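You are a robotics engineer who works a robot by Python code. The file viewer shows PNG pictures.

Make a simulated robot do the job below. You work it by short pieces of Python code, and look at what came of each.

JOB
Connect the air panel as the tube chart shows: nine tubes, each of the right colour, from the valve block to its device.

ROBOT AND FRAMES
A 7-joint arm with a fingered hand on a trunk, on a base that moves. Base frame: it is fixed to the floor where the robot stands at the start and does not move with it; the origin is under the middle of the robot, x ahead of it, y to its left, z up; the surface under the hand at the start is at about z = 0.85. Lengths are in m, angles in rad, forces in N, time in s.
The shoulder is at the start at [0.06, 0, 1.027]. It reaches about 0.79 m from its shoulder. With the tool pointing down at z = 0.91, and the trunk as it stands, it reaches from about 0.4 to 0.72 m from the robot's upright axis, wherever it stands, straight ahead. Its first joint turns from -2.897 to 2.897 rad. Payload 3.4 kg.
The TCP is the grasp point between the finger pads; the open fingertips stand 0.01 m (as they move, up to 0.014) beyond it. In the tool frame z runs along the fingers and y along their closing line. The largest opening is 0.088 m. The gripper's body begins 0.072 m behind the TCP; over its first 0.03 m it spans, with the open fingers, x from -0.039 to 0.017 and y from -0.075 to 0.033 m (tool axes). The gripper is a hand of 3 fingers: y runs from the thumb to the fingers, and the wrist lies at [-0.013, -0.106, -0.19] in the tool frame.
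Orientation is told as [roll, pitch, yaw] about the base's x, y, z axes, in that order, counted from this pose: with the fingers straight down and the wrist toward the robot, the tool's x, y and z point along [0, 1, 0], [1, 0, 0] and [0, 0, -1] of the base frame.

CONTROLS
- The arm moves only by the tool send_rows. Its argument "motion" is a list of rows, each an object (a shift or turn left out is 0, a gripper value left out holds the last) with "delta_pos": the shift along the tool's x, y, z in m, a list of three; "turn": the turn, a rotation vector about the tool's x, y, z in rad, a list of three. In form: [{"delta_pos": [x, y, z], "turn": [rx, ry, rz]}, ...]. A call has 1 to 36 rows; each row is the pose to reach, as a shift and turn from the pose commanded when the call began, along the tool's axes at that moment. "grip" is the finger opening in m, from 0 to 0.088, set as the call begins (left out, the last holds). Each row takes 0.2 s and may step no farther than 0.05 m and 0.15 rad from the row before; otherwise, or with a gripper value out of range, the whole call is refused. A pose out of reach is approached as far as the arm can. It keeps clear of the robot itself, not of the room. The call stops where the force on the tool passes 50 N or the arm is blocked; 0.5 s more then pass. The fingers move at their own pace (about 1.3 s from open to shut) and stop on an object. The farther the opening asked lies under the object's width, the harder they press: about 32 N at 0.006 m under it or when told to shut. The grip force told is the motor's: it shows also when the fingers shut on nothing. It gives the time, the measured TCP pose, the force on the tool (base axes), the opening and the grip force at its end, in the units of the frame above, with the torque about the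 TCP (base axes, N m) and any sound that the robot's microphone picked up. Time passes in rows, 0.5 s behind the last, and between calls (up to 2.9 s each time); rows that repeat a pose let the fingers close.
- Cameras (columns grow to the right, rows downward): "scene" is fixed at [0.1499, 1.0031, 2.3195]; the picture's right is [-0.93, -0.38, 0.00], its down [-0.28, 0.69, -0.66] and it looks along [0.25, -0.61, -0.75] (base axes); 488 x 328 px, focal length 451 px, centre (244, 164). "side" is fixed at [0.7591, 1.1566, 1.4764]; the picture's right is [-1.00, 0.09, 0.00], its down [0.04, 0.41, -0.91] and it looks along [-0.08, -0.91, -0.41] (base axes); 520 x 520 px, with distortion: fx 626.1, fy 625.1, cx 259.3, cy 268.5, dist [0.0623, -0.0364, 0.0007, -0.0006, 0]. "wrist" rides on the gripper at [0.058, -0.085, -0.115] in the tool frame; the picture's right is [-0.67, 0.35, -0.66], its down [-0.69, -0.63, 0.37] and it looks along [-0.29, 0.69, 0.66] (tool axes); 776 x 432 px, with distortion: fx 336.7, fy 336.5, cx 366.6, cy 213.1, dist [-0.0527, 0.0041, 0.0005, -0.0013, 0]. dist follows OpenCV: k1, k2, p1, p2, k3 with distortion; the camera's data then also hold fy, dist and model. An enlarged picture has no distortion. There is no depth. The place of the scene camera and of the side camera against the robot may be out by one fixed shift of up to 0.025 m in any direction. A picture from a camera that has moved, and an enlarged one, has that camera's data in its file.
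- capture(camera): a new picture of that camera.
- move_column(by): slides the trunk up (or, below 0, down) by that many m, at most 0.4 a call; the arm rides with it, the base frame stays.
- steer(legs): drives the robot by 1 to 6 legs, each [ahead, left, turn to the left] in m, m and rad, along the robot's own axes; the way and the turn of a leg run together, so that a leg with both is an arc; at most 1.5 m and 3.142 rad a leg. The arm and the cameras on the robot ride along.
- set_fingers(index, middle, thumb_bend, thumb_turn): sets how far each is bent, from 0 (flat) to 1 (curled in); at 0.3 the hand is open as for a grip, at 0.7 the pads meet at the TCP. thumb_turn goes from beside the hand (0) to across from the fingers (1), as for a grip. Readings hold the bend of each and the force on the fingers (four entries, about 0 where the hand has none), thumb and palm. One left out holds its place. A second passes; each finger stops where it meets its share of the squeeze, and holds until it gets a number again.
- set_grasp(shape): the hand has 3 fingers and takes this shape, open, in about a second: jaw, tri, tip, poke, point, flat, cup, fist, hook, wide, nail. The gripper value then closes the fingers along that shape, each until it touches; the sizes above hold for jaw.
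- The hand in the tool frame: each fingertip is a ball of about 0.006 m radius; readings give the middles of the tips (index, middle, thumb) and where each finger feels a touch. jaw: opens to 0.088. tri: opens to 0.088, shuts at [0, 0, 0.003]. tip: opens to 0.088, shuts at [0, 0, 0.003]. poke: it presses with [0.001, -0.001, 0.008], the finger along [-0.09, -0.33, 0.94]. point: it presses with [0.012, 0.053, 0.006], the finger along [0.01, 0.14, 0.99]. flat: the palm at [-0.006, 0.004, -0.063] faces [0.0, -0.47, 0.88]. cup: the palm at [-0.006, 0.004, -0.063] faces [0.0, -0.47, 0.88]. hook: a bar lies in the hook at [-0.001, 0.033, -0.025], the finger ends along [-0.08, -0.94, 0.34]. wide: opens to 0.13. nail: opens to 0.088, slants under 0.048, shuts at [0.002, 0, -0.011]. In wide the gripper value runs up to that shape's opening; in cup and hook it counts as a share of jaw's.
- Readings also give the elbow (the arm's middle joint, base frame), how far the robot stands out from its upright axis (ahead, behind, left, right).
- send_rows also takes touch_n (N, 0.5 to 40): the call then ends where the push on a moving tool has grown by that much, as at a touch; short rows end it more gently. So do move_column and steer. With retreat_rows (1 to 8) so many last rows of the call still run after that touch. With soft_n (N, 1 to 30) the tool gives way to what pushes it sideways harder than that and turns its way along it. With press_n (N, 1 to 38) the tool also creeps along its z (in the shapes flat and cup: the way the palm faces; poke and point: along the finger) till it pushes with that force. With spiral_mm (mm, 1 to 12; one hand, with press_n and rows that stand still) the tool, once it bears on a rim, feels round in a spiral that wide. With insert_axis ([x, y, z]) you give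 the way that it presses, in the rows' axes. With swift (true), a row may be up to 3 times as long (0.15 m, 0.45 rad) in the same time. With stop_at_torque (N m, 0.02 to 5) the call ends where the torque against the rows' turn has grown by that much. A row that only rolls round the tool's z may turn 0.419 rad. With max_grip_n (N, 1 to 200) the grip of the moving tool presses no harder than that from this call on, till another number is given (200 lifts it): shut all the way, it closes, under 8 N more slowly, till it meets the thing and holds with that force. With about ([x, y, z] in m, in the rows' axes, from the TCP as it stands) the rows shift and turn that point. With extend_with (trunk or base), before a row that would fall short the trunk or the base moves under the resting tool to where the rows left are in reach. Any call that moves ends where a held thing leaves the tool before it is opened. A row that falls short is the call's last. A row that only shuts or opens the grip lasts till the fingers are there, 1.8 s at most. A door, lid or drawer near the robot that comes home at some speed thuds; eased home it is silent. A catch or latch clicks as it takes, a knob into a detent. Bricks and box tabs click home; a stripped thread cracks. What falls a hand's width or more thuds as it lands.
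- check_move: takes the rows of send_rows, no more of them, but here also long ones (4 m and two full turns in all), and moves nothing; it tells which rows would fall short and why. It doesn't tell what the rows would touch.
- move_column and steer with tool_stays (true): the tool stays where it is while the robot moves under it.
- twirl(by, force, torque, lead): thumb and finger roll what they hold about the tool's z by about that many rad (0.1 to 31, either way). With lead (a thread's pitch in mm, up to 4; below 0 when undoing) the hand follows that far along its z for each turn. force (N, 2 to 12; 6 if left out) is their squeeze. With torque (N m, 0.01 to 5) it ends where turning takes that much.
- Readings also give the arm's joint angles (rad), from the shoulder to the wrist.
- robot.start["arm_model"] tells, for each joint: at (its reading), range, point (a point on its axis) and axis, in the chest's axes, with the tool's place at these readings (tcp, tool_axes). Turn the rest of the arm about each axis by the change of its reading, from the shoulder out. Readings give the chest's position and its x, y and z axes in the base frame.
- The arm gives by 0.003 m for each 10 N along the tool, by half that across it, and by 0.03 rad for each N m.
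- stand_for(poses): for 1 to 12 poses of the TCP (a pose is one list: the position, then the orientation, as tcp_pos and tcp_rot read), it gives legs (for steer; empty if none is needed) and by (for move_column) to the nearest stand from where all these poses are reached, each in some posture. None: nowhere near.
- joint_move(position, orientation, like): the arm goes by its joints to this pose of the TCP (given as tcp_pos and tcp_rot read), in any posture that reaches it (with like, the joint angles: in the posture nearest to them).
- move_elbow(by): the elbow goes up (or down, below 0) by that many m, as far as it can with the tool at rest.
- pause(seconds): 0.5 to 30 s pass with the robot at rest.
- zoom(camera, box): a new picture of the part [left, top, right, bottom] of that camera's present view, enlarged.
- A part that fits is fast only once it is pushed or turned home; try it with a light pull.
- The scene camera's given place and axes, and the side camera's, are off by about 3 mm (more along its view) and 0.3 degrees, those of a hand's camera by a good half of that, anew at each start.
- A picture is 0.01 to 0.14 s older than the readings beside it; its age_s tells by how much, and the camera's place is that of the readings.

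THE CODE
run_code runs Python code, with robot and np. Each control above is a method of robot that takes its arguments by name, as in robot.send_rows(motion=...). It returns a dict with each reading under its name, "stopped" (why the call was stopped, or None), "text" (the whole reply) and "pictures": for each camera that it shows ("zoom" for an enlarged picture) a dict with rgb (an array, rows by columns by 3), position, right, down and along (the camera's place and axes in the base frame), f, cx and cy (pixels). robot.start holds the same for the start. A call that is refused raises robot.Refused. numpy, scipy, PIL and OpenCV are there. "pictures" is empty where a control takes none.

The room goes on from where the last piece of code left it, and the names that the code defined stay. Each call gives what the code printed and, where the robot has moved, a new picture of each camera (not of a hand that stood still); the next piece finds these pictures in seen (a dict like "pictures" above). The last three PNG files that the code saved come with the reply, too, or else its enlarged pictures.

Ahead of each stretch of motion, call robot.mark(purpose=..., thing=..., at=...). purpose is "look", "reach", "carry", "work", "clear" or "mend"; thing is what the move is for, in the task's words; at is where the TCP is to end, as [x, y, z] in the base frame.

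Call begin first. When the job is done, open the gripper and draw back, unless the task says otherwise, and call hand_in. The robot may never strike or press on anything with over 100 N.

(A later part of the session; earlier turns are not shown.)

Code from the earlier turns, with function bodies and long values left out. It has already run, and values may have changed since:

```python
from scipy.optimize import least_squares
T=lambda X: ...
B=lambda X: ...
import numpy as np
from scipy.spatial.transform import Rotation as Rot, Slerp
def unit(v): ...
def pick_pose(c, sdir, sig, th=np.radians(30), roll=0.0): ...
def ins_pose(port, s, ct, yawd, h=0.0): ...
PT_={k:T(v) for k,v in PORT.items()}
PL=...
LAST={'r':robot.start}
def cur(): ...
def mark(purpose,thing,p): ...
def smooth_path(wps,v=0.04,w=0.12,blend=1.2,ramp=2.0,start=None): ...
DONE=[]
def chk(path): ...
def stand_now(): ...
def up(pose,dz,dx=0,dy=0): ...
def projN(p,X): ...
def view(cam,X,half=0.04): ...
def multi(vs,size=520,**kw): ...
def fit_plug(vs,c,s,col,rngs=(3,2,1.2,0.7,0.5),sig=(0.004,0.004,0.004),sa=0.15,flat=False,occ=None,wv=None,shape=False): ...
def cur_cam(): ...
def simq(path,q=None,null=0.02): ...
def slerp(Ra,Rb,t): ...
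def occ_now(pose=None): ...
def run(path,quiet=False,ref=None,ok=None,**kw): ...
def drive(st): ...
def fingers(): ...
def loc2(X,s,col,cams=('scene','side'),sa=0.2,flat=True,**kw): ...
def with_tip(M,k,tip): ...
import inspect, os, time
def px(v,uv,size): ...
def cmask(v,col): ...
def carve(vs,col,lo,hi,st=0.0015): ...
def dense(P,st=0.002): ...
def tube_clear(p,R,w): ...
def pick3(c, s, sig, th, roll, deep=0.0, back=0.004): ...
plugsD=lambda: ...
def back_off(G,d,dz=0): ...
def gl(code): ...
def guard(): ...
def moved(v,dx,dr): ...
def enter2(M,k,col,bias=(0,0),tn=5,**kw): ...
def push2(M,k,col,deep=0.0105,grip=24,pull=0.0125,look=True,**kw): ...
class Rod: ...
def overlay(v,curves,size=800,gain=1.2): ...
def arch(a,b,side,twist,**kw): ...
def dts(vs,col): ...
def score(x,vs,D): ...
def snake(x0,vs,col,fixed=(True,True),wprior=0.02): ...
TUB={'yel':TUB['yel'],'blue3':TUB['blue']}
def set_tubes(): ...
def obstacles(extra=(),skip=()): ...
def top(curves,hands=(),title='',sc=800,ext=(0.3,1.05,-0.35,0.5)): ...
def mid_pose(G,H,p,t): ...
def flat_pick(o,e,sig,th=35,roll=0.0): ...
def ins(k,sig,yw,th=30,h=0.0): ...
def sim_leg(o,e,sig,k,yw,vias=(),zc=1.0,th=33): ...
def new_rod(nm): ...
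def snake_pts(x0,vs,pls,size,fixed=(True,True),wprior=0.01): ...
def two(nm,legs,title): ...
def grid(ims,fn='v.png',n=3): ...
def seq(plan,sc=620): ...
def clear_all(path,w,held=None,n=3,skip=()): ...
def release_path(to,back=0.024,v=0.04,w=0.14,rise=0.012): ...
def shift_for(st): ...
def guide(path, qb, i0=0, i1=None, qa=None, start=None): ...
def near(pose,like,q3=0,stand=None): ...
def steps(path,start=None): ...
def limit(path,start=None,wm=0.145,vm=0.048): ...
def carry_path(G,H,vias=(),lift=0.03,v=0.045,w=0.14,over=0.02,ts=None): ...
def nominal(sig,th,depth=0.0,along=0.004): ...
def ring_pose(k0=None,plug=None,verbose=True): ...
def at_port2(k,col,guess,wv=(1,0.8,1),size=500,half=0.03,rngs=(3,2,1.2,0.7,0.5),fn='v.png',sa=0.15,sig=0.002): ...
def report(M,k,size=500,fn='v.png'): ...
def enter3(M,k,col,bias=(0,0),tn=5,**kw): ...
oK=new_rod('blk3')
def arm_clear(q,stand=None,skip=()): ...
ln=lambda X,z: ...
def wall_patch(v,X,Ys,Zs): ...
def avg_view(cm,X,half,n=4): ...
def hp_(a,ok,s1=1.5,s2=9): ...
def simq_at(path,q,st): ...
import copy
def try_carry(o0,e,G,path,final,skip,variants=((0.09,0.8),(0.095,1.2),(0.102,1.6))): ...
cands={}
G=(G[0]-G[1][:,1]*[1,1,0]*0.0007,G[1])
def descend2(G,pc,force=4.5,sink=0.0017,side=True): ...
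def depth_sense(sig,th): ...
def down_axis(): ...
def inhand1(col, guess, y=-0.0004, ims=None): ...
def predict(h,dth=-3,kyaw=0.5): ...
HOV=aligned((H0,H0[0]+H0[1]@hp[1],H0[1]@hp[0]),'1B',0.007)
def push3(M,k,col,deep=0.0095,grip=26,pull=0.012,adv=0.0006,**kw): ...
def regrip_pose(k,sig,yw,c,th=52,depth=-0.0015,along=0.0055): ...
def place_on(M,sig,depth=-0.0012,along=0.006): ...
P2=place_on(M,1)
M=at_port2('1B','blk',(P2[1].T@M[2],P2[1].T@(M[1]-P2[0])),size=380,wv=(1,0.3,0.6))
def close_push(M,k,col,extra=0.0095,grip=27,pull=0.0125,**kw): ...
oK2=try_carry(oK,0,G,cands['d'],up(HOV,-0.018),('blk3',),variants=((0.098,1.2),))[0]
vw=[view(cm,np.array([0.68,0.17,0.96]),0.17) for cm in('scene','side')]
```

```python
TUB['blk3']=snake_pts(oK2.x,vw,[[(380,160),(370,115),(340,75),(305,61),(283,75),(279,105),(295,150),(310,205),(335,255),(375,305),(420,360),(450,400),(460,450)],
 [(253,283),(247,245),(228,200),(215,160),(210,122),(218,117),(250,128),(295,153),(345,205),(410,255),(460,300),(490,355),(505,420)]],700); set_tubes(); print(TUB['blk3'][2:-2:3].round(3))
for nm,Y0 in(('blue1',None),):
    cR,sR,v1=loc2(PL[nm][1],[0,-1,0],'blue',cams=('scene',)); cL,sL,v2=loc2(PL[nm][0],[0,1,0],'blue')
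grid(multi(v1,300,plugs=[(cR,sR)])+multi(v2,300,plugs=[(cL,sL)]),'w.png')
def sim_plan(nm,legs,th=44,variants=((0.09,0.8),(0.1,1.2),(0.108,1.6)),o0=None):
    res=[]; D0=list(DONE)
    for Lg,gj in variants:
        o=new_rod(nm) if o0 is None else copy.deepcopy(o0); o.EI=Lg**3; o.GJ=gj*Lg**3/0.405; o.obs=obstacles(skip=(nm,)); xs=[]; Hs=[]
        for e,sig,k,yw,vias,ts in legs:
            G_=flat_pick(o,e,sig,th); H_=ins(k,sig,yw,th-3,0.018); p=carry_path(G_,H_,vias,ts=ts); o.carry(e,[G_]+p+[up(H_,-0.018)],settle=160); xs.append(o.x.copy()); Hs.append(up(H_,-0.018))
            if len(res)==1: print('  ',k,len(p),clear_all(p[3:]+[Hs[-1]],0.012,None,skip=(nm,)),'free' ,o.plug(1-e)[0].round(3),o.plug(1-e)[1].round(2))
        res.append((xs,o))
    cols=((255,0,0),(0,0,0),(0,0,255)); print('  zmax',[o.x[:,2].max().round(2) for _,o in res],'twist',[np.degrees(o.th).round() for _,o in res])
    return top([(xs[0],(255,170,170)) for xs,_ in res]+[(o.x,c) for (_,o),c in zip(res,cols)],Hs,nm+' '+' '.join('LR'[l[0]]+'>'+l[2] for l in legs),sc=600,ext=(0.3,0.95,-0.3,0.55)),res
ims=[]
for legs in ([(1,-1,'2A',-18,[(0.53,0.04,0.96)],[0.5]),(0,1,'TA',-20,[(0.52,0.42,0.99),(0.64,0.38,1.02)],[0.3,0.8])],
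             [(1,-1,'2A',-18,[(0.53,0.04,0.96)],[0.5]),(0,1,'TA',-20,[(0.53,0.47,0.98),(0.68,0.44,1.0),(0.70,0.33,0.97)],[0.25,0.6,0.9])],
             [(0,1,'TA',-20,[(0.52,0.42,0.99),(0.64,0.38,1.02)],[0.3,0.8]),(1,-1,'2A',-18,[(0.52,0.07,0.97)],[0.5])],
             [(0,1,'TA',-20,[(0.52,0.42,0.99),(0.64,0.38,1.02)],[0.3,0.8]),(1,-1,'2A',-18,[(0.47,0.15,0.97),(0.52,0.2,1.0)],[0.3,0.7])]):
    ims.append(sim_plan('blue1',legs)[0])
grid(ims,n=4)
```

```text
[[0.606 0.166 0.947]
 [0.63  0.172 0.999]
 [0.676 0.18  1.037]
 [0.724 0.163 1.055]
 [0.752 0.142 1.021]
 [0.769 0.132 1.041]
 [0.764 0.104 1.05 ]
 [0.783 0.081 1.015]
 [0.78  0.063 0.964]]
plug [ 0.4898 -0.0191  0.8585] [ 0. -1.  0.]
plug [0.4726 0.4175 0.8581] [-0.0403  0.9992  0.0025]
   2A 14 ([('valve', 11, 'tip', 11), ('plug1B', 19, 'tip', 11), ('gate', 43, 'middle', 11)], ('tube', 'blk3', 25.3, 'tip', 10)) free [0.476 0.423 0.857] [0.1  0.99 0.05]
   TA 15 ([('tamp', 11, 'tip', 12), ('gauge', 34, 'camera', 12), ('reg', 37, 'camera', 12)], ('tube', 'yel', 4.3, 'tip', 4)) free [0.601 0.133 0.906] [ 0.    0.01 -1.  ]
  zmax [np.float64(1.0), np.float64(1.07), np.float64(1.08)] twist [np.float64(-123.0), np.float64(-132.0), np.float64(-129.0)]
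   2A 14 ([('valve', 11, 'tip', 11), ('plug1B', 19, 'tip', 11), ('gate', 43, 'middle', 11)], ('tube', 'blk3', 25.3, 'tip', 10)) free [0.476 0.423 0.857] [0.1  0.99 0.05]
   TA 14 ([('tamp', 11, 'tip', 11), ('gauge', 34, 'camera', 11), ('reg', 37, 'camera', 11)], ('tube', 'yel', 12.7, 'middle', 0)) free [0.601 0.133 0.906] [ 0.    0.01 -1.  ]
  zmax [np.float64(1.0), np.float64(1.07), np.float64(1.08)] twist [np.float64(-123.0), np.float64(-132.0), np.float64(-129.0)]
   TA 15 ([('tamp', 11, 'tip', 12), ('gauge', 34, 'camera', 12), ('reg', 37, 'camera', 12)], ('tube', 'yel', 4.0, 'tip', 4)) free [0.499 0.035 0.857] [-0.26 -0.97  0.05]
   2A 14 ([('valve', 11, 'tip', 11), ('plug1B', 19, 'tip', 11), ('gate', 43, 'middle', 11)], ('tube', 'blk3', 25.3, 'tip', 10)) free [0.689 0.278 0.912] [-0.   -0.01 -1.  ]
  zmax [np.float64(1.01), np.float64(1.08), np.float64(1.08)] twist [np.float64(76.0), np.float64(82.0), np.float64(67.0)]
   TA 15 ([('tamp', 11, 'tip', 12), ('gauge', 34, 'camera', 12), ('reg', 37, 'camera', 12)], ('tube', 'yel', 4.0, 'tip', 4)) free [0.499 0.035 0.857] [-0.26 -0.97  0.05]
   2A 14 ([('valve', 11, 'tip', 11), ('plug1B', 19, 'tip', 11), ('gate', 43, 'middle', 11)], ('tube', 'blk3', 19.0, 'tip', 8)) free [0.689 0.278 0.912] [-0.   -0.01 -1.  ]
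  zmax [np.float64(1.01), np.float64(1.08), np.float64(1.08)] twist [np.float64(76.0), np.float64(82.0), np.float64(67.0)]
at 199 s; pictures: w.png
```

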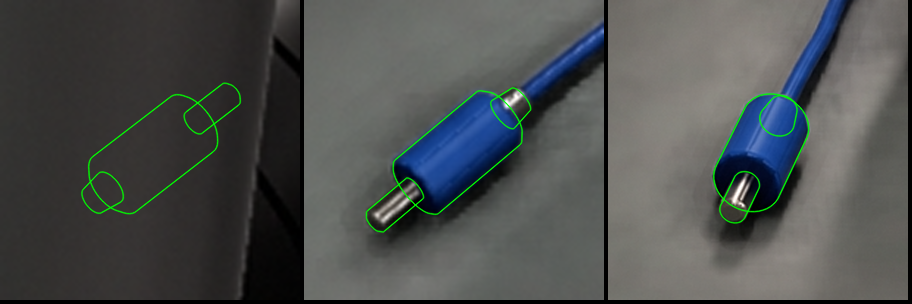

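```python
def snake_pts(x0,vs,pls,size,fixed=(True,True),wprior=0.004):
    n=len(x0); Rb=np.array([B(e) for e in np.eye(3)]); lo=2 if fixed[0] else 0; hi=n-2 if fixed[1] else n
    PLs=[np.array([px(v,uv,size) for uv in pl]) for v,pl in zip(vs,pls)]; mm=[v['f']/np.linalg.norm(B(x0.mean(0))-v['position'])*0.001 for v in vs]
    def dseg(P,Q):
        a,b=Q[:-1][None],Q[1:][None]; d=b-a; t=np.clip(((P[:,None]-a)*d).sum(2)/(d*d).sum(2).clip(1e-9),0,1); return np.linalg.norm(P[:,None]-a-t[...,None]*d,axis=2).min(1)
    def full(z): x=x0.copy(); x[lo:hi]+=z.reshape(-1,3)*1e-3; return x
    def rs(z):
        x=full(z); l=np.linalg.norm(np.diff(x[1:-1],axis=0),axis=1)*1e3; out=[z*wprior,np.diff(x[1:-1]*1e3,2,axis=0).ravel()*0.3,np.diff(x[1:-1]*1e3,3,axis=0).ravel()*0.4,(l-l.mean())*0.7]
        for v,P,m in zip(vs,PLs,mm):
            uv=projN(v,x@Rb); out+=[dseg(P,uv)/m,dseg(uv[2:-2],P)/m*0.5]
        return np.concatenate(out)
    x=full(least_squares(rs,np.zeros((hi-lo)*3),max_nfev=80).x); print('length',np.linalg.norm(np.diff(x[1:-1],axis=0),axis=1).sum().round(3)); return x
TUB['blk3']=snake_pts(oK2.x,vw,[[(380,160),(370,115),(340,75),(305,61),(283,75),(279,105),(295,150),(310,205),(335,255),(375,305),(420,360),(450,400),(460,450)],
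 [(253,283),(247,245),(228,200),(215,160),(210,122),(218,117),(250,128),(295,153),(345,205),(410,255),(460,300),(490,355),(505,420)]],700); set_tubes(); print(TUB['blk3'][2:-2:3].round(3))
grid(ims,n=2)
```

```text
length 0.442
[[0.605 0.166 0.947]
 [0.63  0.172 1.   ]
 [0.676 0.18  1.038]
 [0.723 0.164 1.054]
 [0.752 0.142 1.019]
 [0.77  0.132 1.04 ]
 [0.764 0.107 1.052]
 [0.777 0.082 1.013]
 [0.781 0.063 0.964]]
at 199 s; pictures: v.png
```

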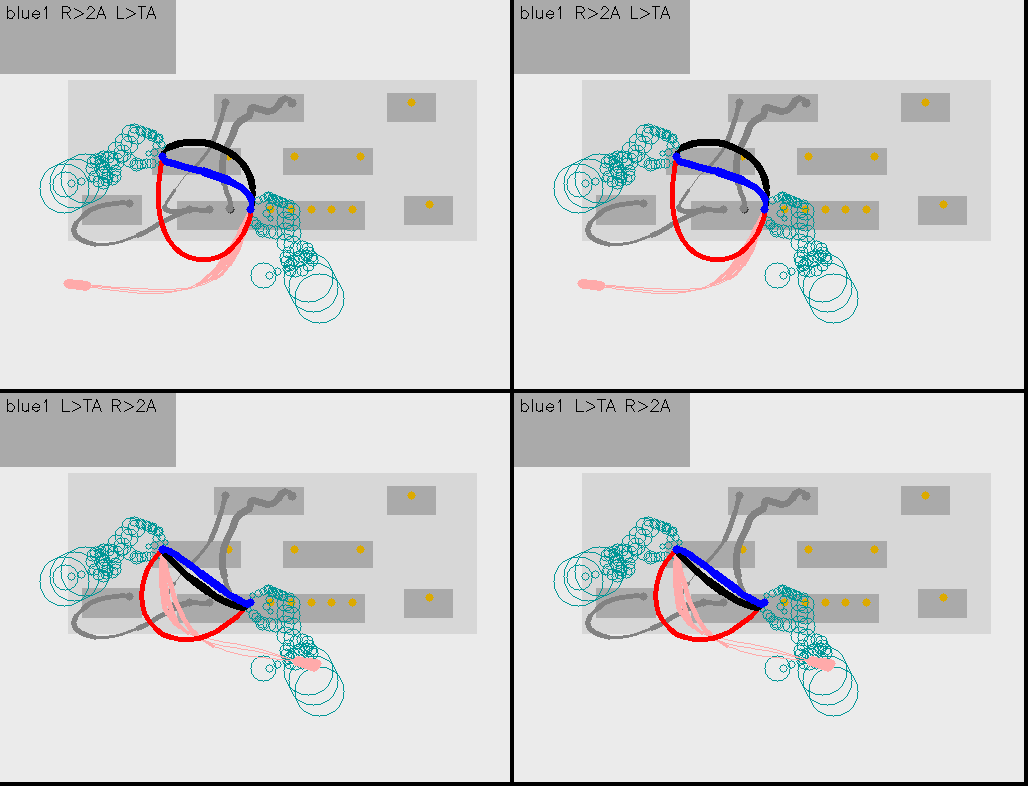

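```python
for f in os.listdir('.'):
    if f.endswith('.png'): os.remove(f)
o_=try_carry(oK,0,G,cands['d'],up(HOV,-0.018),('blk3',),variants=((0.112,1.6),))[0]
TUB['blk3']=snake_pts(o_.x,vw,[[(380,160),(370,115),(340,75),(305,61),(283,75),(279,105),(295,150),(310,205),(335,255),(375,305),(420,360),(450,400),(460,450)],
 [(253,283),(247,245),(228,200),(215,160),(210,122),(218,117),(250,128),(295,153),(345,205),(410,255),(460,300),(490,355),(505,420)]],700); set_tubes(); print(TUB['blk3'][2:-2:4].round(3))
ST=np.array([0.06,0.2,stand_now()[2]]); G=pick_pose(cR,sR,-1,np.radians(44),0.04); PRE=up(G,0.04,0,0.01); pn=cur()
print('turn',np.degrees(Rot.from_matrix(G[1]@pn[1].T).as_rotvec()).round())
MID=(np.array([0.475,-0.04,0.99]),slerp(pn[1],G[1],0.65)); PD=shift_for(ST)(MID)
path=limit(release_path([(np.array([0.63,0.06,0.99]),slerp(pn[1],PD[1],0.3)),PD],v=0.038)); q1=simq(path); print(len(path),clear_all(path[2:],0.02),q1[-1].round(2),q1[:,3].max().round(2))
print('drive',clear_all([(PD[0]+(MID[0]-PD[0])*t,PD[1]) for t in np.linspace(0,1,10)],0.02))
p2=limit(smooth_path([PRE],start=MID),MID); q2=simq_at(p2+[G],q1[-1,:7],ST); print(len(p2),q2[-1].round(2),q2[:,3].max().round(2),clear_all(p2+[G],0.02))
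H=ins('2A',-1,-18,41,0.018); p3=carry_path(G,H,[(0.53,0.04,0.96)]); q3=simq_at(p3,q2[-1,:7],ST); print(q3[::3].round(2))
GL=pick_pose(cL,sL,1,np.radians(44),0.04); p4=limit(smooth_path([(np.array([0.53,0.15,0.99]),H[1]),up(GL,0.04),GL],start=H),H); q4=simq_at(p4,q3[-1,:7],ST); print(q4[-1].round(2),q4[:,3].max().round(2))
H2=ins('TA',1,-20,41,0.018); p5=carry_path(GL,H2,[(0.53,0.47,0.98),(0.68,0.44,1.0),(0.70,0.33,0.97)],ts=[0.25,0.6,0.9]); q5=simq_at(p5,q4[-1,:7],ST); print(q5[::2].round(2))
```

```text
length 0.398
[[0.605 0.166 0.943]
 [0.627 0.172 0.998]
 [0.674 0.181 1.036]
 [0.724 0.163 1.063]
 [0.77  0.127 1.055]
 [0.788 0.083 1.017]
 [0.781 0.062 0.961]]
turn [  -0.   -9. -133.]
15 ([('plug1B', 4, 'tip', 0), ('plug1A', 23, 'tip', 0), ('valve', 30, 'tip', 0)], ('tube', 'blk3', 9.8, 'tip', 0)) [ 0.65  0.22 -0.23  2.27 -1.52 -0.76 -0.15  0.  ] 2.29
drive ([('gate', 83, 'tip', 2), ('valve', 89, 'tip', 5), ('blow', 90, 'tip', 0)], ('tube', 'blk3', 108.2, 'index', 0))
9 [ 0.2   0.67 -0.12  2.31  0.43 -0.8  -0.98  0.  ] 2.45 ([('table', 1, 'tip', 9), ('plate', 28, 'index', 9), ('valve', 38, 'index', 9)], ('tube', 'blk3', 132.4, 'palm', 8))
[[ 0.21  0.6  -0.12  2.33  0.43 -0.75 -0.99  0.  ]
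 [ 0.45  0.33  0.04  2.3   0.19 -0.3  -0.66  0.  ]
 [ 1.27  0.42  0.84  2.18 -0.32 -0.01 -0.1   0.  ]
 [ 1.45  0.77  1.08  2.06 -0.27  0.1  -0.08  0.  ]
 [ 1.45  1.17  1.14  1.94 -0.22  0.12 -0.1   0.  ]]
[ 0.76  1.16  0.89  2.34 -0.23 -0.59 -0.05  0.  ] 2.46
[[ 0.72  1.06  0.91  2.36 -0.18 -0.58 -0.    0.  ]
 [ 0.26  0.49  0.77  2.23  0.48 -0.29 -0.03  0.  ]
 [-1.33  0.63 -0.94  1.85  0.89  0.35  0.05  0.  ]
 [-1.16  0.95 -1.01  1.33  0.56  0.73  0.39  0.  ]
 [-0.86  1.18 -0.9   0.76  0.26  1.08  0.56  0.  ]
 [-0.65  1.37 -0.78  0.38 -0.03  1.33  0.59  0.  ]
 [-0.6   1.45 -0.7   0.41 -0.31  1.36  0.6   0.  ]]
at 199 s; pictures: none, as the robot has not moved
```

```python
mark('clear','black tube at valve 1B',PD[0]); r=run(path,grip=0.021)
mark('reach','blue tube, right plug',PRE[0]); drive(ST)
p2=limit(smooth_path([PRE],v=0.035)); chk(p2+[G]); r=run(p2)
pc=cur_cam(); v=view('wrist',cR,0.045); c2,s2=fit_plug([v],cR,sR,'blue',occ=occ_now(pc),sa=0.1,flat=True,sig=(0.004,0.004,0.0003),rngs=(4,2.5,1.5,1.0,0.6)); print((c2-cR)*1e3,s2,pc[0]-cur()[0])
G=pick_pose(c2,s2,-1,np.radians(44),0.04)
bl=[(G[0]+G[1]@np.array(t),0.006) for t in([0,0.0165,0.003],[0,-0.0175,0.003])]
grid(multi([v],500,plugs=[(c2,s2)],balls=bl,gain=1.4)+multi([view(cm,cR,0.045) for cm in('scene','side')],500,plugs=[(c2,s2)],balls=bl,gain=1.3))
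```

```text
t 202.9 stop None | tcp [ 0.6974 -0.0589  0.9904] F [-0.1  0.4  0. ] w 0.0217 gf 0.1 | chest z 1.1191 q [-0.01  0.34 -0.93  2.28 -1.41 -0.95 -0.13]
   err mm [-2.4 -1.4  0.4] mrad [-0.  -2.5 -4. ]
t 204.6 stop None | tcp [ 0.4758 -0.0429  0.9909] F [ 0.4 -0.  -0.4] w 0.0217 gf 0.0 | chest z 1.117 q [-0.01  0.35 -0.93  2.28 -1.41 -0.95 -0.13]
stand [ 0.0641  0.199  -0.0072]
every row is in reach
fingertips at the last pose, as now bent (base frame): [[0.454, -0.226, 0.861], [0.445, -0.195, 0.897], [0.424, -0.211, 0.861]]
t 206.9 stop None | tcp [ 0.4909 -0.0031  0.9026] F [ 0.5  0.3 -0.5] w 0.0217 gf 0.1 | chest z 1.1184 q [-0.54  0.69 -0.81  2.39  0.28 -0.57 -0.51]
   err mm [0.7 0.2 1.6] mrad [-3.1 -2.  -0.4]
[-1.0473  5.9604 -0.1256] [ 0.0529 -0.9986 -0.0022] [0.0005 0.0002 0.001 ]
at 207 s; pictures: scene, wrist, side, v.png
```

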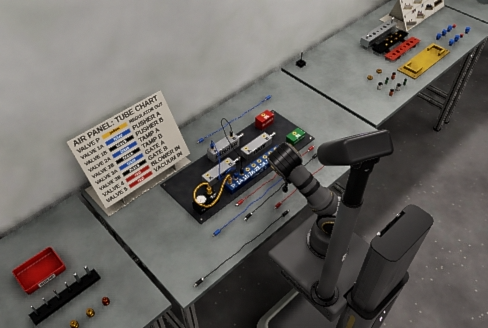

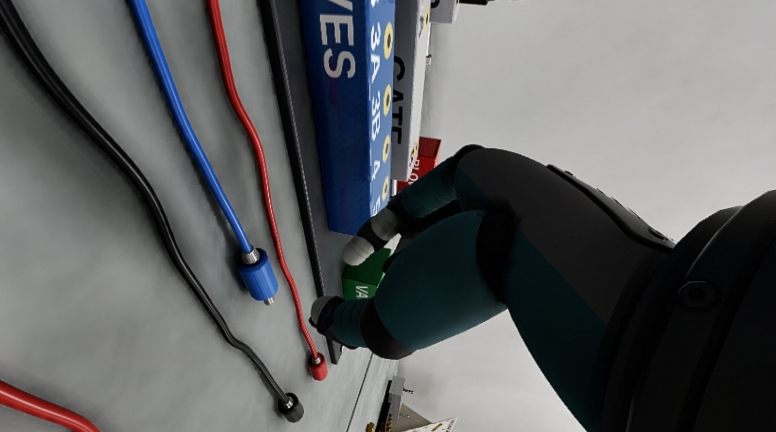

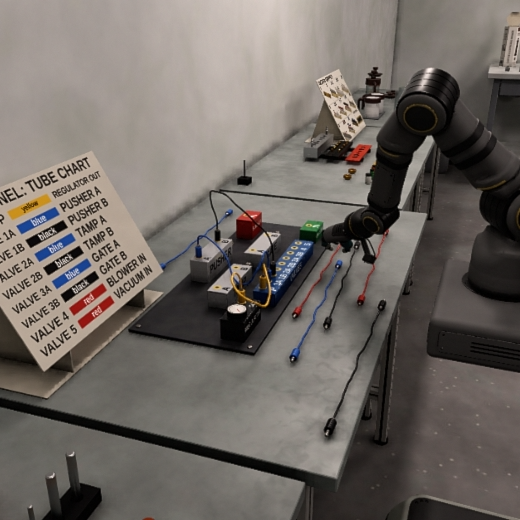

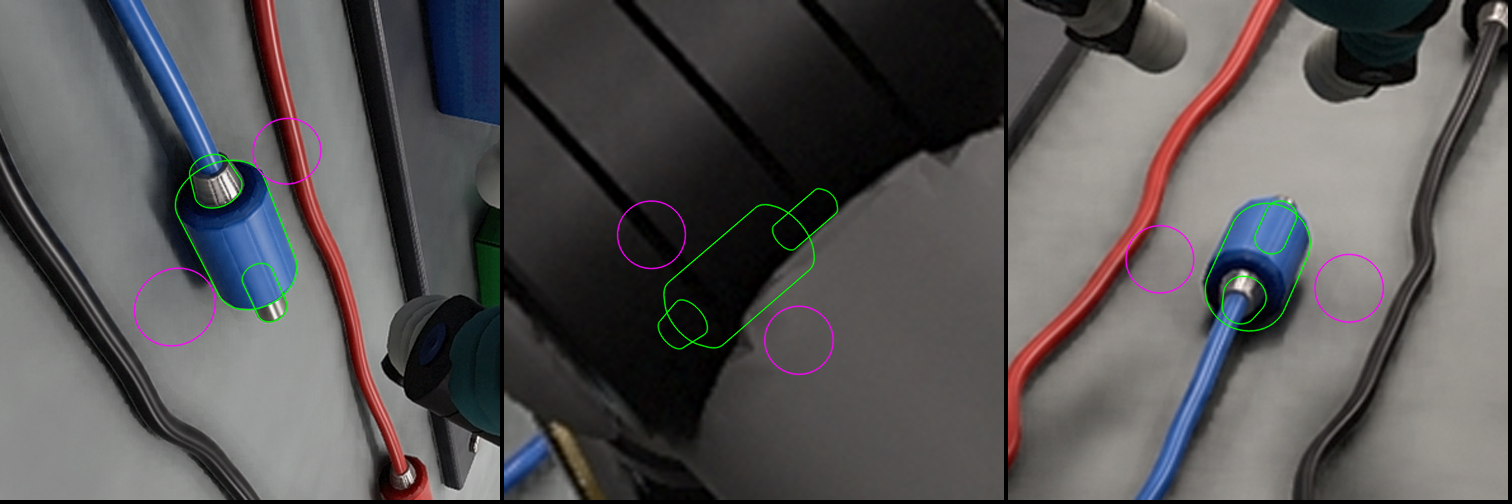

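```python
def pre_pose(c,s,col,fixed=('side',),ims=None):
    pc=cur_cam(); occ=occ_now(pc); vf=[view(cm,c,0.032) for cm in fixed]
    if fixed: c,s=fit_plug(vf,c,s,col,occ=occ,flat=True,sa=0.1,sig=(0.003,0.003,0.0003),rngs=(3,2,1.2,0.7,0.5))
    v=view('wrist',c,0.032); cw,sw=fit_plug([v],c,s,col,occ=occ,sa=0.05,flat=True,sig=(0.004,0.004,0.0003),rngs=(4,2.5,1.5,1.0,0.6)); o=T(v['position']); d=unit(cw-o); m=(cur()[0]-pc[0])*500
    sg=0.7 if fixed else 5.0
    so=least_squares(lambda x:np.r_[(x[:3]-m)/1.1,x[3:]/sg,np.cross(c+np.r_[x[3:],0]*1e-3-o-x[:3]*1e-3,d)*1e3/0.25],np.zeros(5)); x=so.x
    c=c+np.r_[x[3:],0]*1e-3; c[2]=0.8585; s=unit(s+sw); print('plug',c,s,'hand shift',x[:3].round(1),'plug shift',x[3:].round(1))
    if ims is not None: ims+=multi([moved(v,x[:3]*1e-3,np.zeros(3))]+vf,380,plugs=[(c,s)],gain=1.4)
    return (pc[0]+x[:3]*1e-3,pc[1]),c,s
def press_pick(G,tp,press=6,force=7):
    d=tp[0]-G[0]; ax=[float(a) for a in tp[1].T@[0,0,-1.]]
    path=[(G[0]+[d[0]*(1-k),d[1]*(1-k),0.012+(d[2]-0.012)*(1-t)],slerp(tp[1],G[1],k)) for t,k in((0.3,0.5),(0.7,0.95),(1,1),(1,1),(1,1),(1,1),(1,1),(1,1))]
    r=run(path,ref=tp,press_n=press,insert_axis=ax); fingers(); print('   z over plan mm',((cur()[0]-G[0])*1e3).round(1))
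    if r['contact_force'][2]<press*0.4 or cur()[0][2]-G[0][2]>0.0035: raise RuntimeError('not standing on the bench')
    P=cur(); r=run([P],grip=0.0,max_grip_n=force,press_n=press,insert_axis=down_axis()); fingers()
ims=[]; tp,c2,s2=pre_pose(cR,s2,'blue',ims=ims)
G=pick_pose(c2,s2,-1,np.radians(44),0.04); press_pick(G,tp); print(depth_sense(-1,44))
ims+=multi([view('side',c2,0.025),view('wrist',c2,0.03)],380,gain=1.4); grid(ims,n=4)
```

```text
plug [ 0.4894 -0.0153  0.8585] [ 0.0505 -0.9987 -0.0045] hand shift [-0.1 -0.8  0.8] plug shift [-0.1  0.3]
t 208.8 stop None | tcp [ 0.4896 -0.0078  0.8592] F [-0.8  0.2  1. ] w 0.0217 gf 0.2 | chest z 1.1184 q [-0.4   0.85 -0.68  2.34  0.21 -0.72 -0.41]
   err mm [  0.1   1.8 -13.8] mrad [-4.6  1.8 -2.7]
   tips [[-0.0002, 0.0176, 0.0026], [-0.0009, -0.0173, 0.0017]] touch [None, None, [0.0019, -0.0204, 0.0104]] [0.0, 0.0, 0.0, 0.0, 0.6, 0.0]
   z over plan mm [ 0.1  1.8 -1.8]
Traceback (most recent call last):
  File "code140", line 18, in <module>
    G=pick_pose(c2,s2,-1,np.radians(44),0.04); press_pick(G,tp); print(depth_sense(-1,44))
                                               ~~~~~~~~~~^^^^^^
  File "code140", line 15, in press_pick
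    if r['contact_force'][2]<press*0.4 or cur()[0][2]-G[0][2]>0.0035: raise RuntimeError('not standing on the bench')
                                                                      ^^^^^^^^^^^^^^^^^^^^^^^^^^^^^^^^^^^^^^^^^^^^^^^
RuntimeError: not standing on the bench
at 209 s; pictures: scene, wrist, side, 952_zoom.png, 954_zoom.png
```

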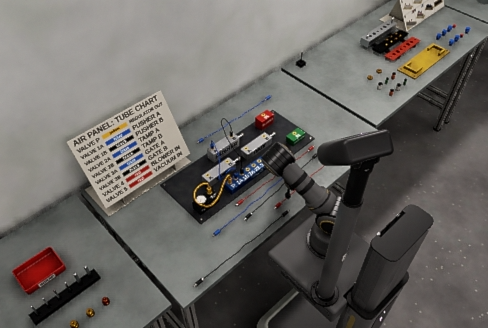

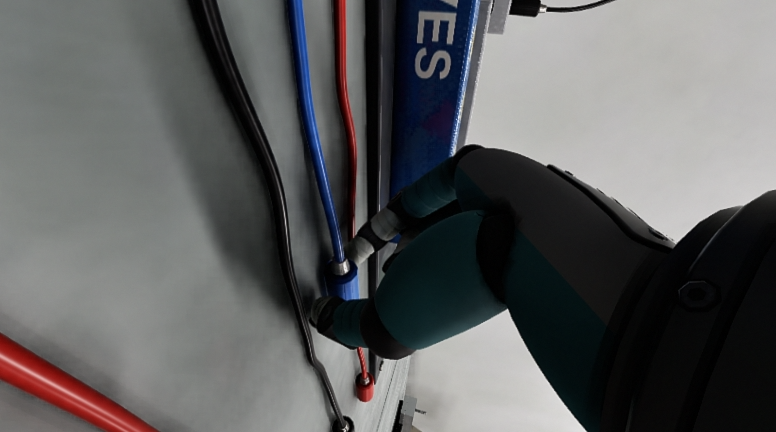

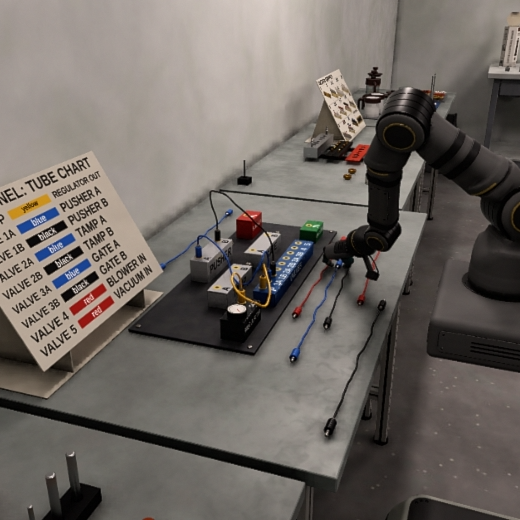

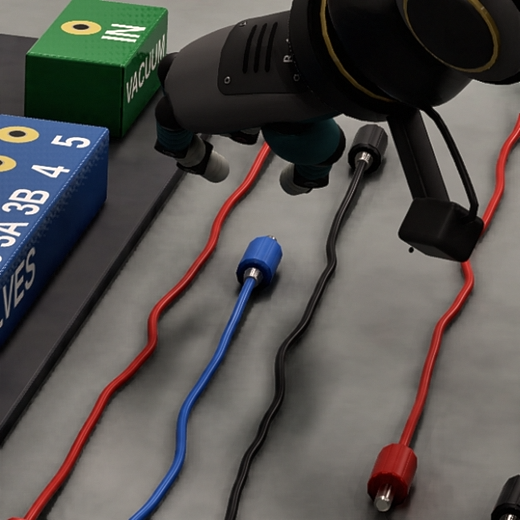

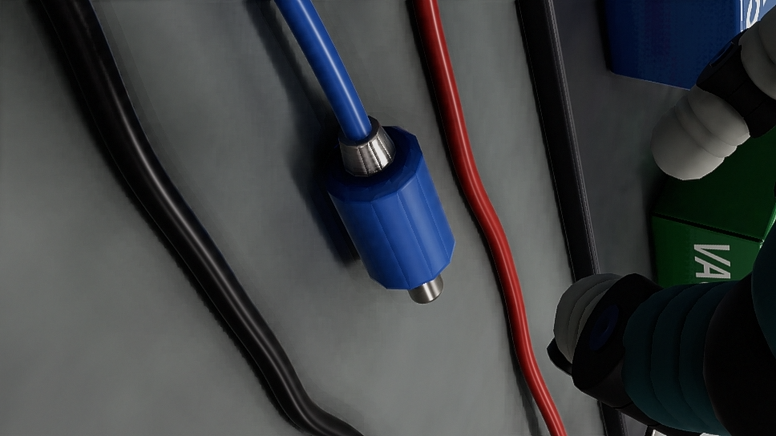

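```python
print(LAST['r']['text'].split('\n')[-1])
ims=multi([view('side',c2,0.025)],380,gain=1.4)
P=cur(); r=run([up(P,-0.002)],grip=0.0,max_grip_n=7); fingers(); print(depth_sense(-1,44))
ims+=multi([view('side',c2,0.025)],380,gain=1.4)
h1=inhand1('blue',nominal(-1,44),ims=ims); grid(ims)
```

```text
chest axes: [[0.9036, -0.4284, 0.0002], [0.4284, 0.9036, -0.0005], [0.0001, 0.0006, 1.0]]
t 209.5 stop None | tcp [ 0.4898 -0.0085  0.8597] F [ 0.1 -0.3  4.4] w 0.008 gf 1.7 | chest z 1.1185 q [-0.4   0.85 -0.68  2.34  0.22 -0.72 -0.41]
   err mm [ 0.2 -0.7  2.5] mrad [ 0. -1. -1.]
   tips [[0.0001, 0.0113, 0.004], [-0.001, -0.0141, 0.003]] touch [[0.0019, 0.0123, 0.0089], None, [0.0001, -0.0119, 0.0058]] [5.1, 0.0, 0.0, 0.0, 2.1, 0.1]
3.8
in hand: theta 44.9 yaw 0.1 along 5.0 depth -0.4 raw y -0.8 rawdepth -0.6
at 209 s; pictures: scene, wrist, side, v.png
```

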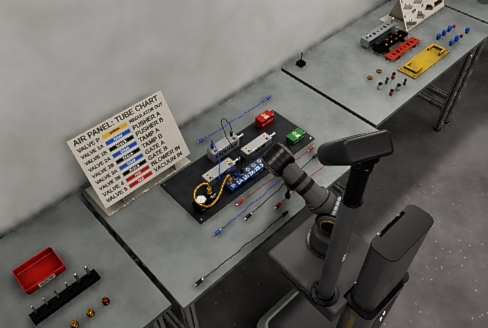

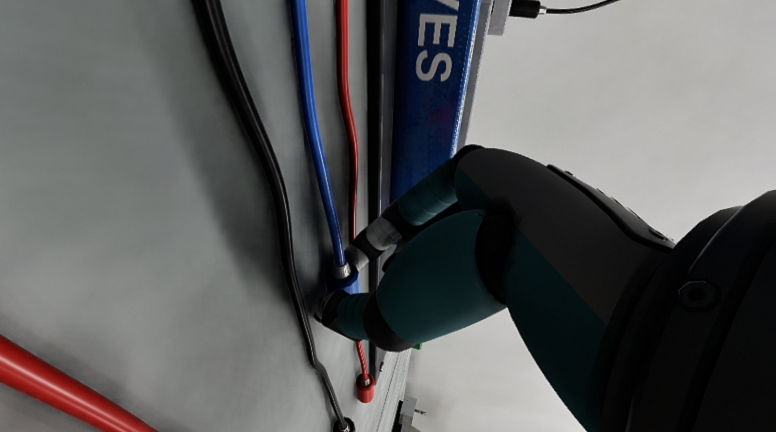

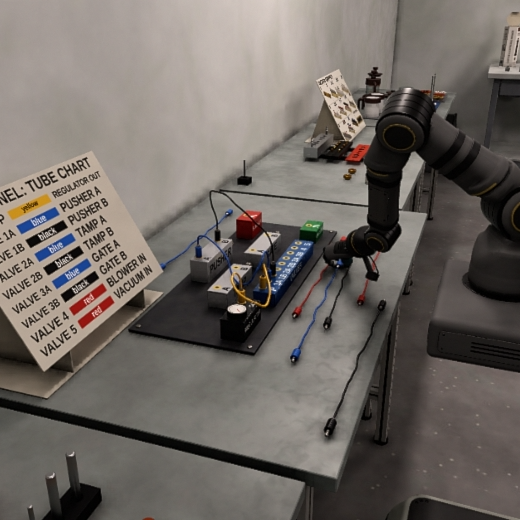

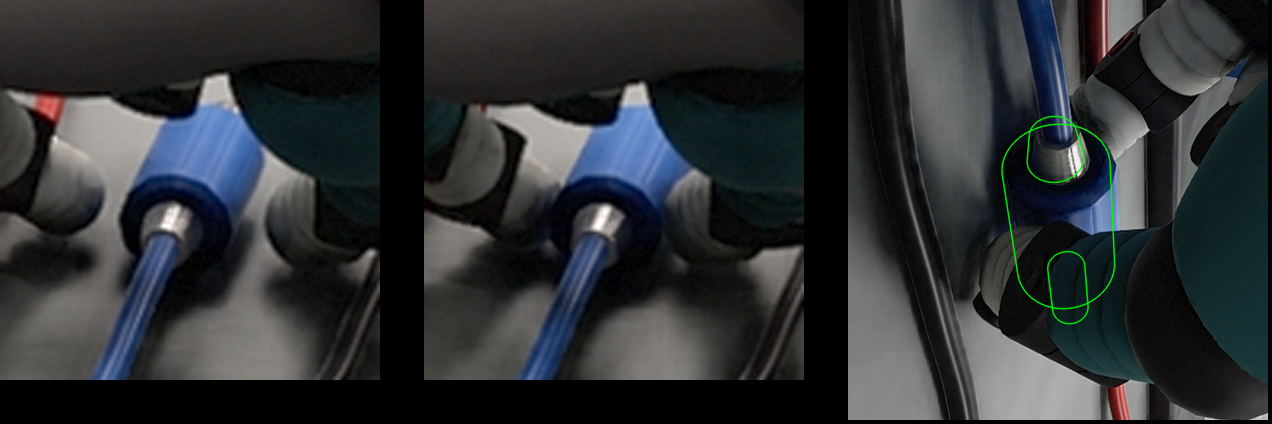

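```python
hp=nominal(-1,41,-0.0007,0.005); HOV=ins_pose(PT_['2A'],*hp,-18,0.019); Gn=cur()
path=[up(Gn,0.0012),up(Gn,0.0018)]+carry_path(up(Gn,0.002),HOV,[(0.53,0.04,0.955)],over=0.018)
print(len(path),clear_all(path[4:],0.009,hp)); mark('carry','blue tube to valve 2A',HOV[0])
r=run(path,max_grip_n=4); fingers(); print(depth_sense(-1,41))
M=at_port2('2A','blue',hp)
```

```text
16 ([('valve', 8, 'tip', 11), ('plug1B', 18, 'tip', 11), ('plate', 44, 'tip', 11)], ('tube', 'blk3', 24.5, 'tip', 11))
t 213.2 stop None | tcp [0.5977 0.1288 0.9283] F [-0.1  0.2  0.4] w 0.0072 gf 2.9 | chest z 1.1184 q [ 0.72  0.71  0.25  1.94 -1.44 -0.69  1.66]
   err mm [-2.8 -2.  -3.2] mrad [ 4.9 -0.5  4.9]
   tips [[0.0003, 0.0095, 0.0038], [-0.001, -0.0141, 0.003]] touch [[0.0001, 0.0059, 0.0038], None, [-0.0004, -0.0088, 0.0028]] [3.3, 0.0, 0.1, 0.1, 3.3, 0.0]
0.2
  reg 0.78 [ 0.4 -1.7  0. ]  rings ['TA', 'TB', '2A'] shift [-0.6  1.7  0.2] res 0.4 vs reading [0.6 1.2 0.1]
 tip-port mm [-3.5 -2.9  3.7] axis [ 0.001 -0.082 -0.997] theta 36.4 yaw 1.7 along 5.1 depth -0.6 y -1.5
at 213 s; pictures: scene, wrist, side, v.png
```

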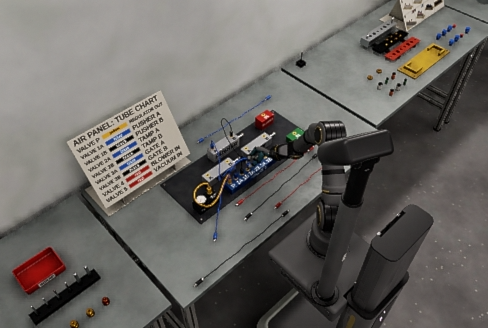

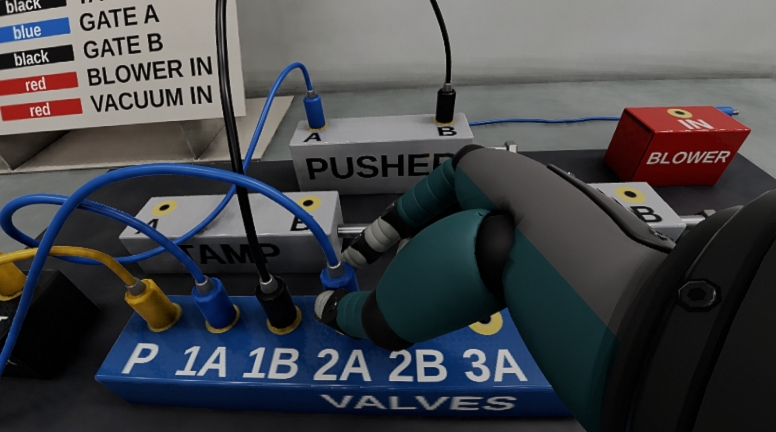

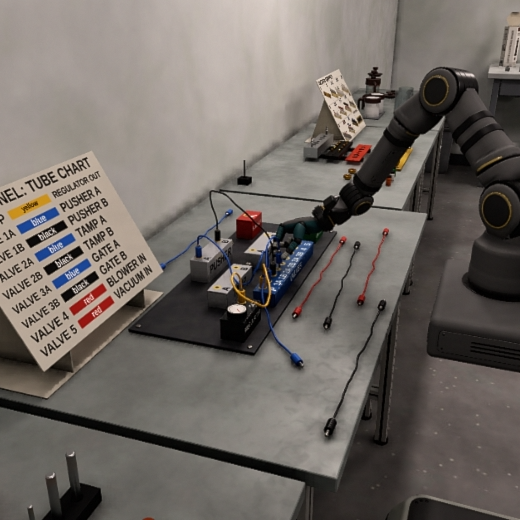

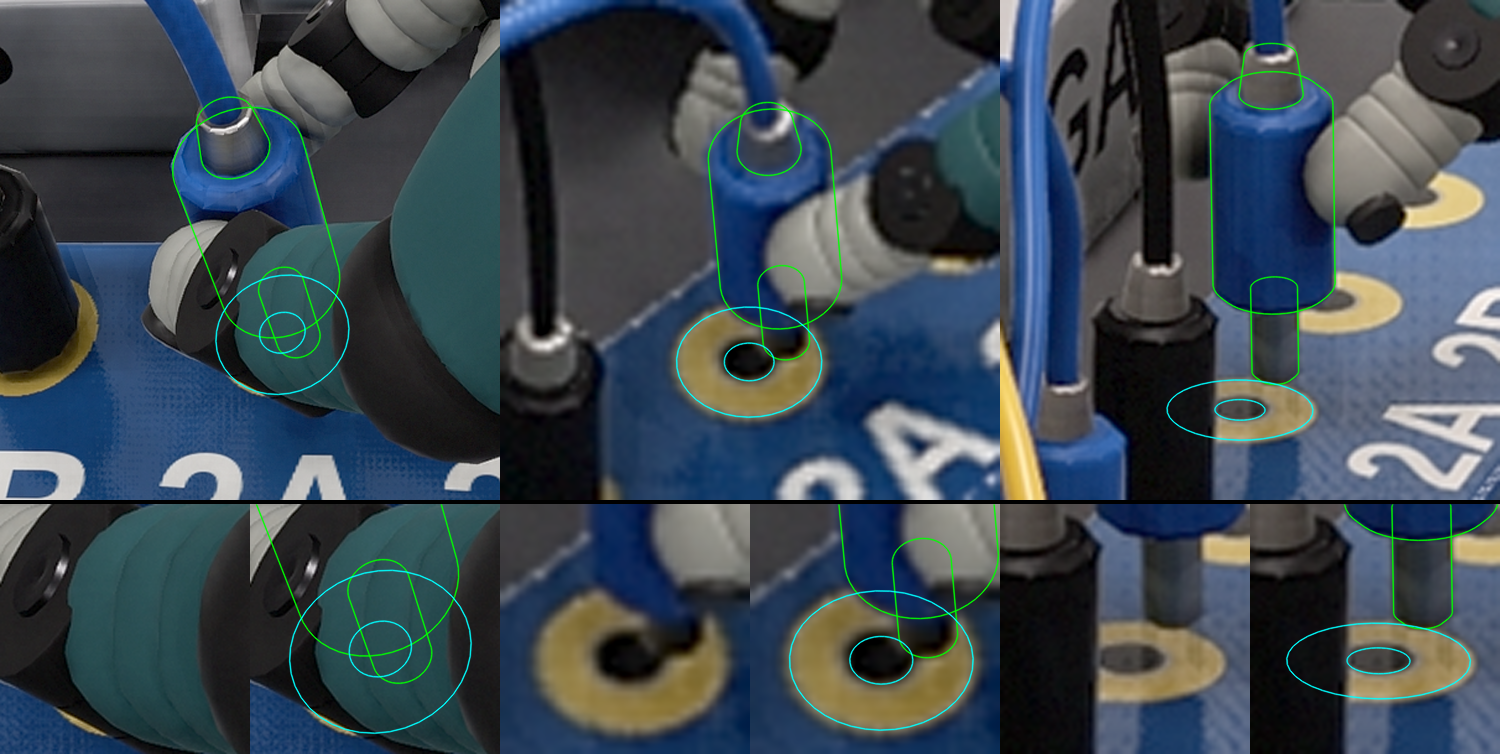

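```python
mark('work','blue tube into valve 2A',M[0][0]-[0,0,0.016])
M=enter3(M,'2A','blue',bias=(0.2,-0.2),size=420); print(depth_sense(-1,36))
```

```text
t 214.9 stop None | tcp [0.6015 0.1301 0.9188] F [0.3 0.5 2.7] w 0.0072 gf 3.8 | chest z 1.1185 q [ 0.73  0.79  0.25  1.88 -1.47 -0.74  1.71]
   err mm [-0.5  0.   0. ] mrad [ 1.8 -2.9 -1.1]
   tips [[-0.0003, 0.0092, 0.0042], [0.0004, -0.0146, 0.0028]] touch [[0.0, 0.0065, 0.0039], None, [-0.0003, -0.008, 0.003]] [3.7, 0.0, 0.1, 0.1, 3.5, 0.0]
  reg 0.78 [ 0.1 -1.2  0. ]  rings ['TA', 'TB', 'GB', '2A'] shift [-0.1  1.3 -0. ] res 0.2 vs reading [1.1 0.4 0.5]
 tip-port mm [ 0.9 -1.7 -3.6] axis [-0.002 -0.068 -0.998] theta 32.5 yaw 2.8 along 3.5 depth -0.5 y -1.3
0.3
at 215 s; pictures: scene, wrist, side, v.png
```

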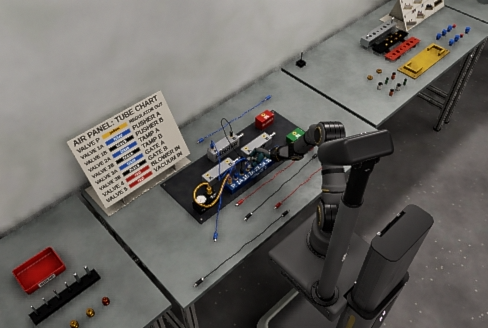

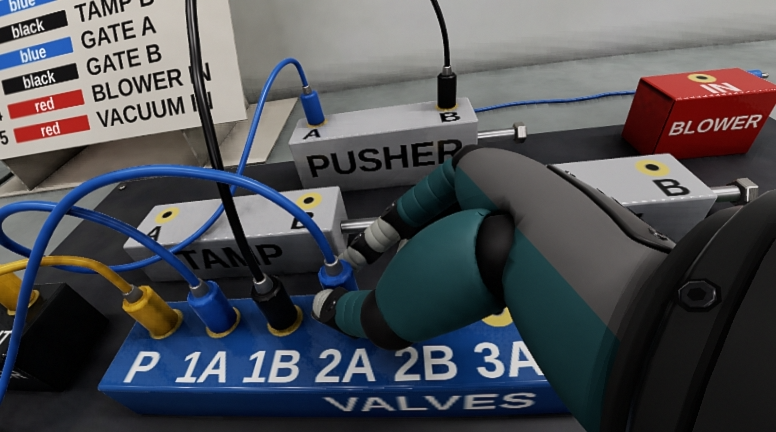

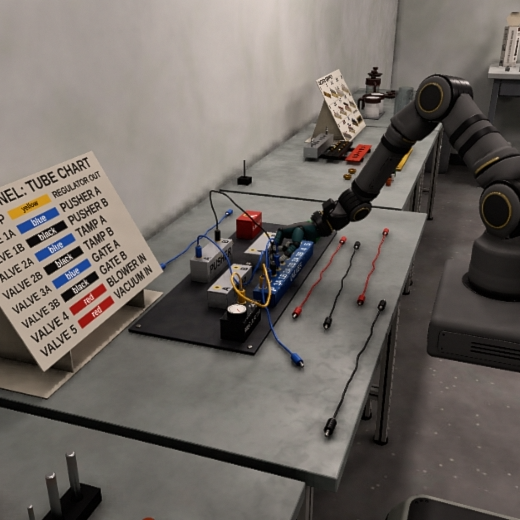

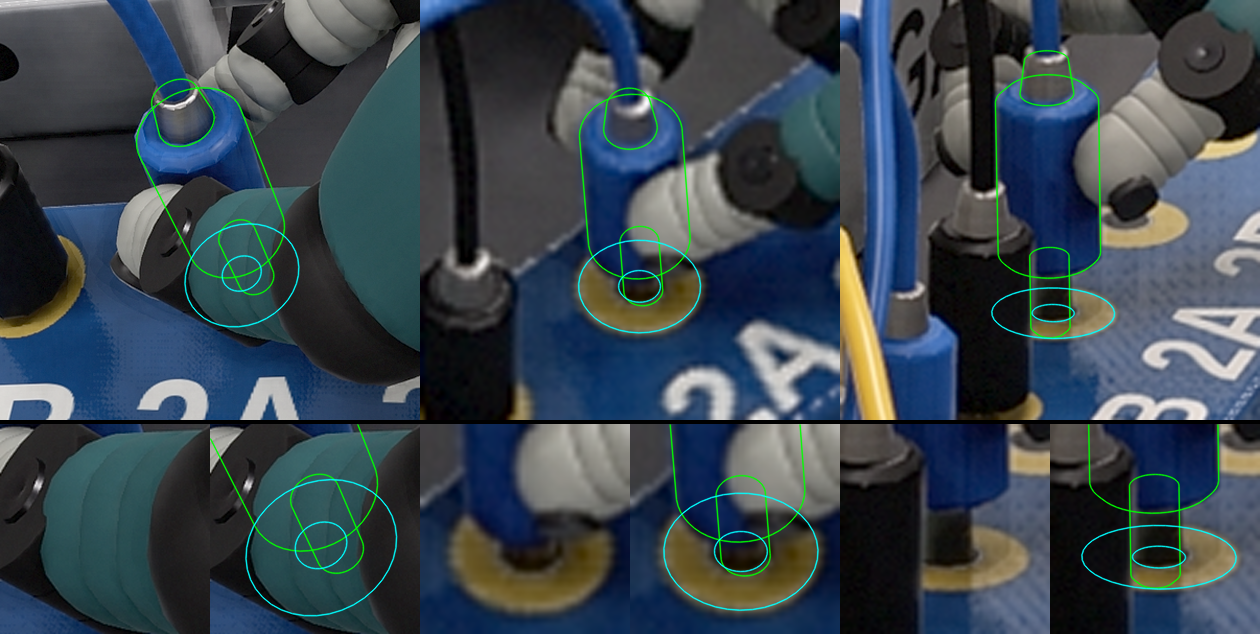

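```python
def push3(M,k,col,deep=0.010,grip=27,pull=0.0125,adv=0.0,**kw):
    (p,R),c,s=M; left=(c+s*0.025)[2]-PT_[k][2]+0.012; D=left+deep
    lat=-(c-PT_[k])*[1,1,0]*0.8+unit(R[:,2]*[1,1,0])*adv
    path=[(p+lat*min(1,0.3+2*f)+[0,0,-D*f],R) for f in(0.03,0.25,0.55,0.85,1.0,1.0)]
    if pull: path+=[(p+lat+[0,0,-D+pull*f],R) for f in(0.6,1.0)]
    r=run(path,ref=M[0],max_grip_n=grip,ok=True); fingers(); snap=[l for l in r['text'].split('\n') if 'heard' in l or 'stopped' in l]; print('  ',snap)
    pc=cur(); g=(pc[1].T@[0,0,-1.],pc[1].T@(PT_[k]+[0,0,0.013]-pc[0]))
    return snap,at_port2(k,col,g,**kw)
sn,M2=push3(with_tip(M,'2A',(0.3,-0.7,-3.5)),'2A','blue',size=380)
```

```text
t 217.1 stop None | tcp [0.6028 0.1301 0.9124] F [-1.4  1.1 -7.3] w 0.0066 gf 26.7 | chest z 1.1183 q [ 0.73  0.81  0.24  1.88 -1.46 -0.74  1.69]
   err mm [ 0.5  0.3 -0.9] mrad [-3.5  3.6 -0.3]
   tips [[0.0009, 0.0081, 0.0035], [-0.0003, -0.0114, 0.0023]] touch [[0.0006, 0.006, 0.0031], None, [-0.0015, -0.0091, 0.002]] [23.2, 0.0, 0.1, 0.1, 25.1, 0.0]
   ['heard: snap']
  reg 0.76 [ 0.6 -0.9  0. ]  rings ['TA', 'TB', 'GB', '2A'] shift [-0.1  1.1 -0.8] res 0.3 vs reading [-0.6  0.4 -0.7]
 tip-port mm [  1.   -1.8 -12. ] axis [ 0.02  -0.037 -0.999] theta 34.7 yaw 3.7 along 4.2 depth -1.4 y -1.2
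at 217 s; pictures: scene, wrist, side, v.png
```

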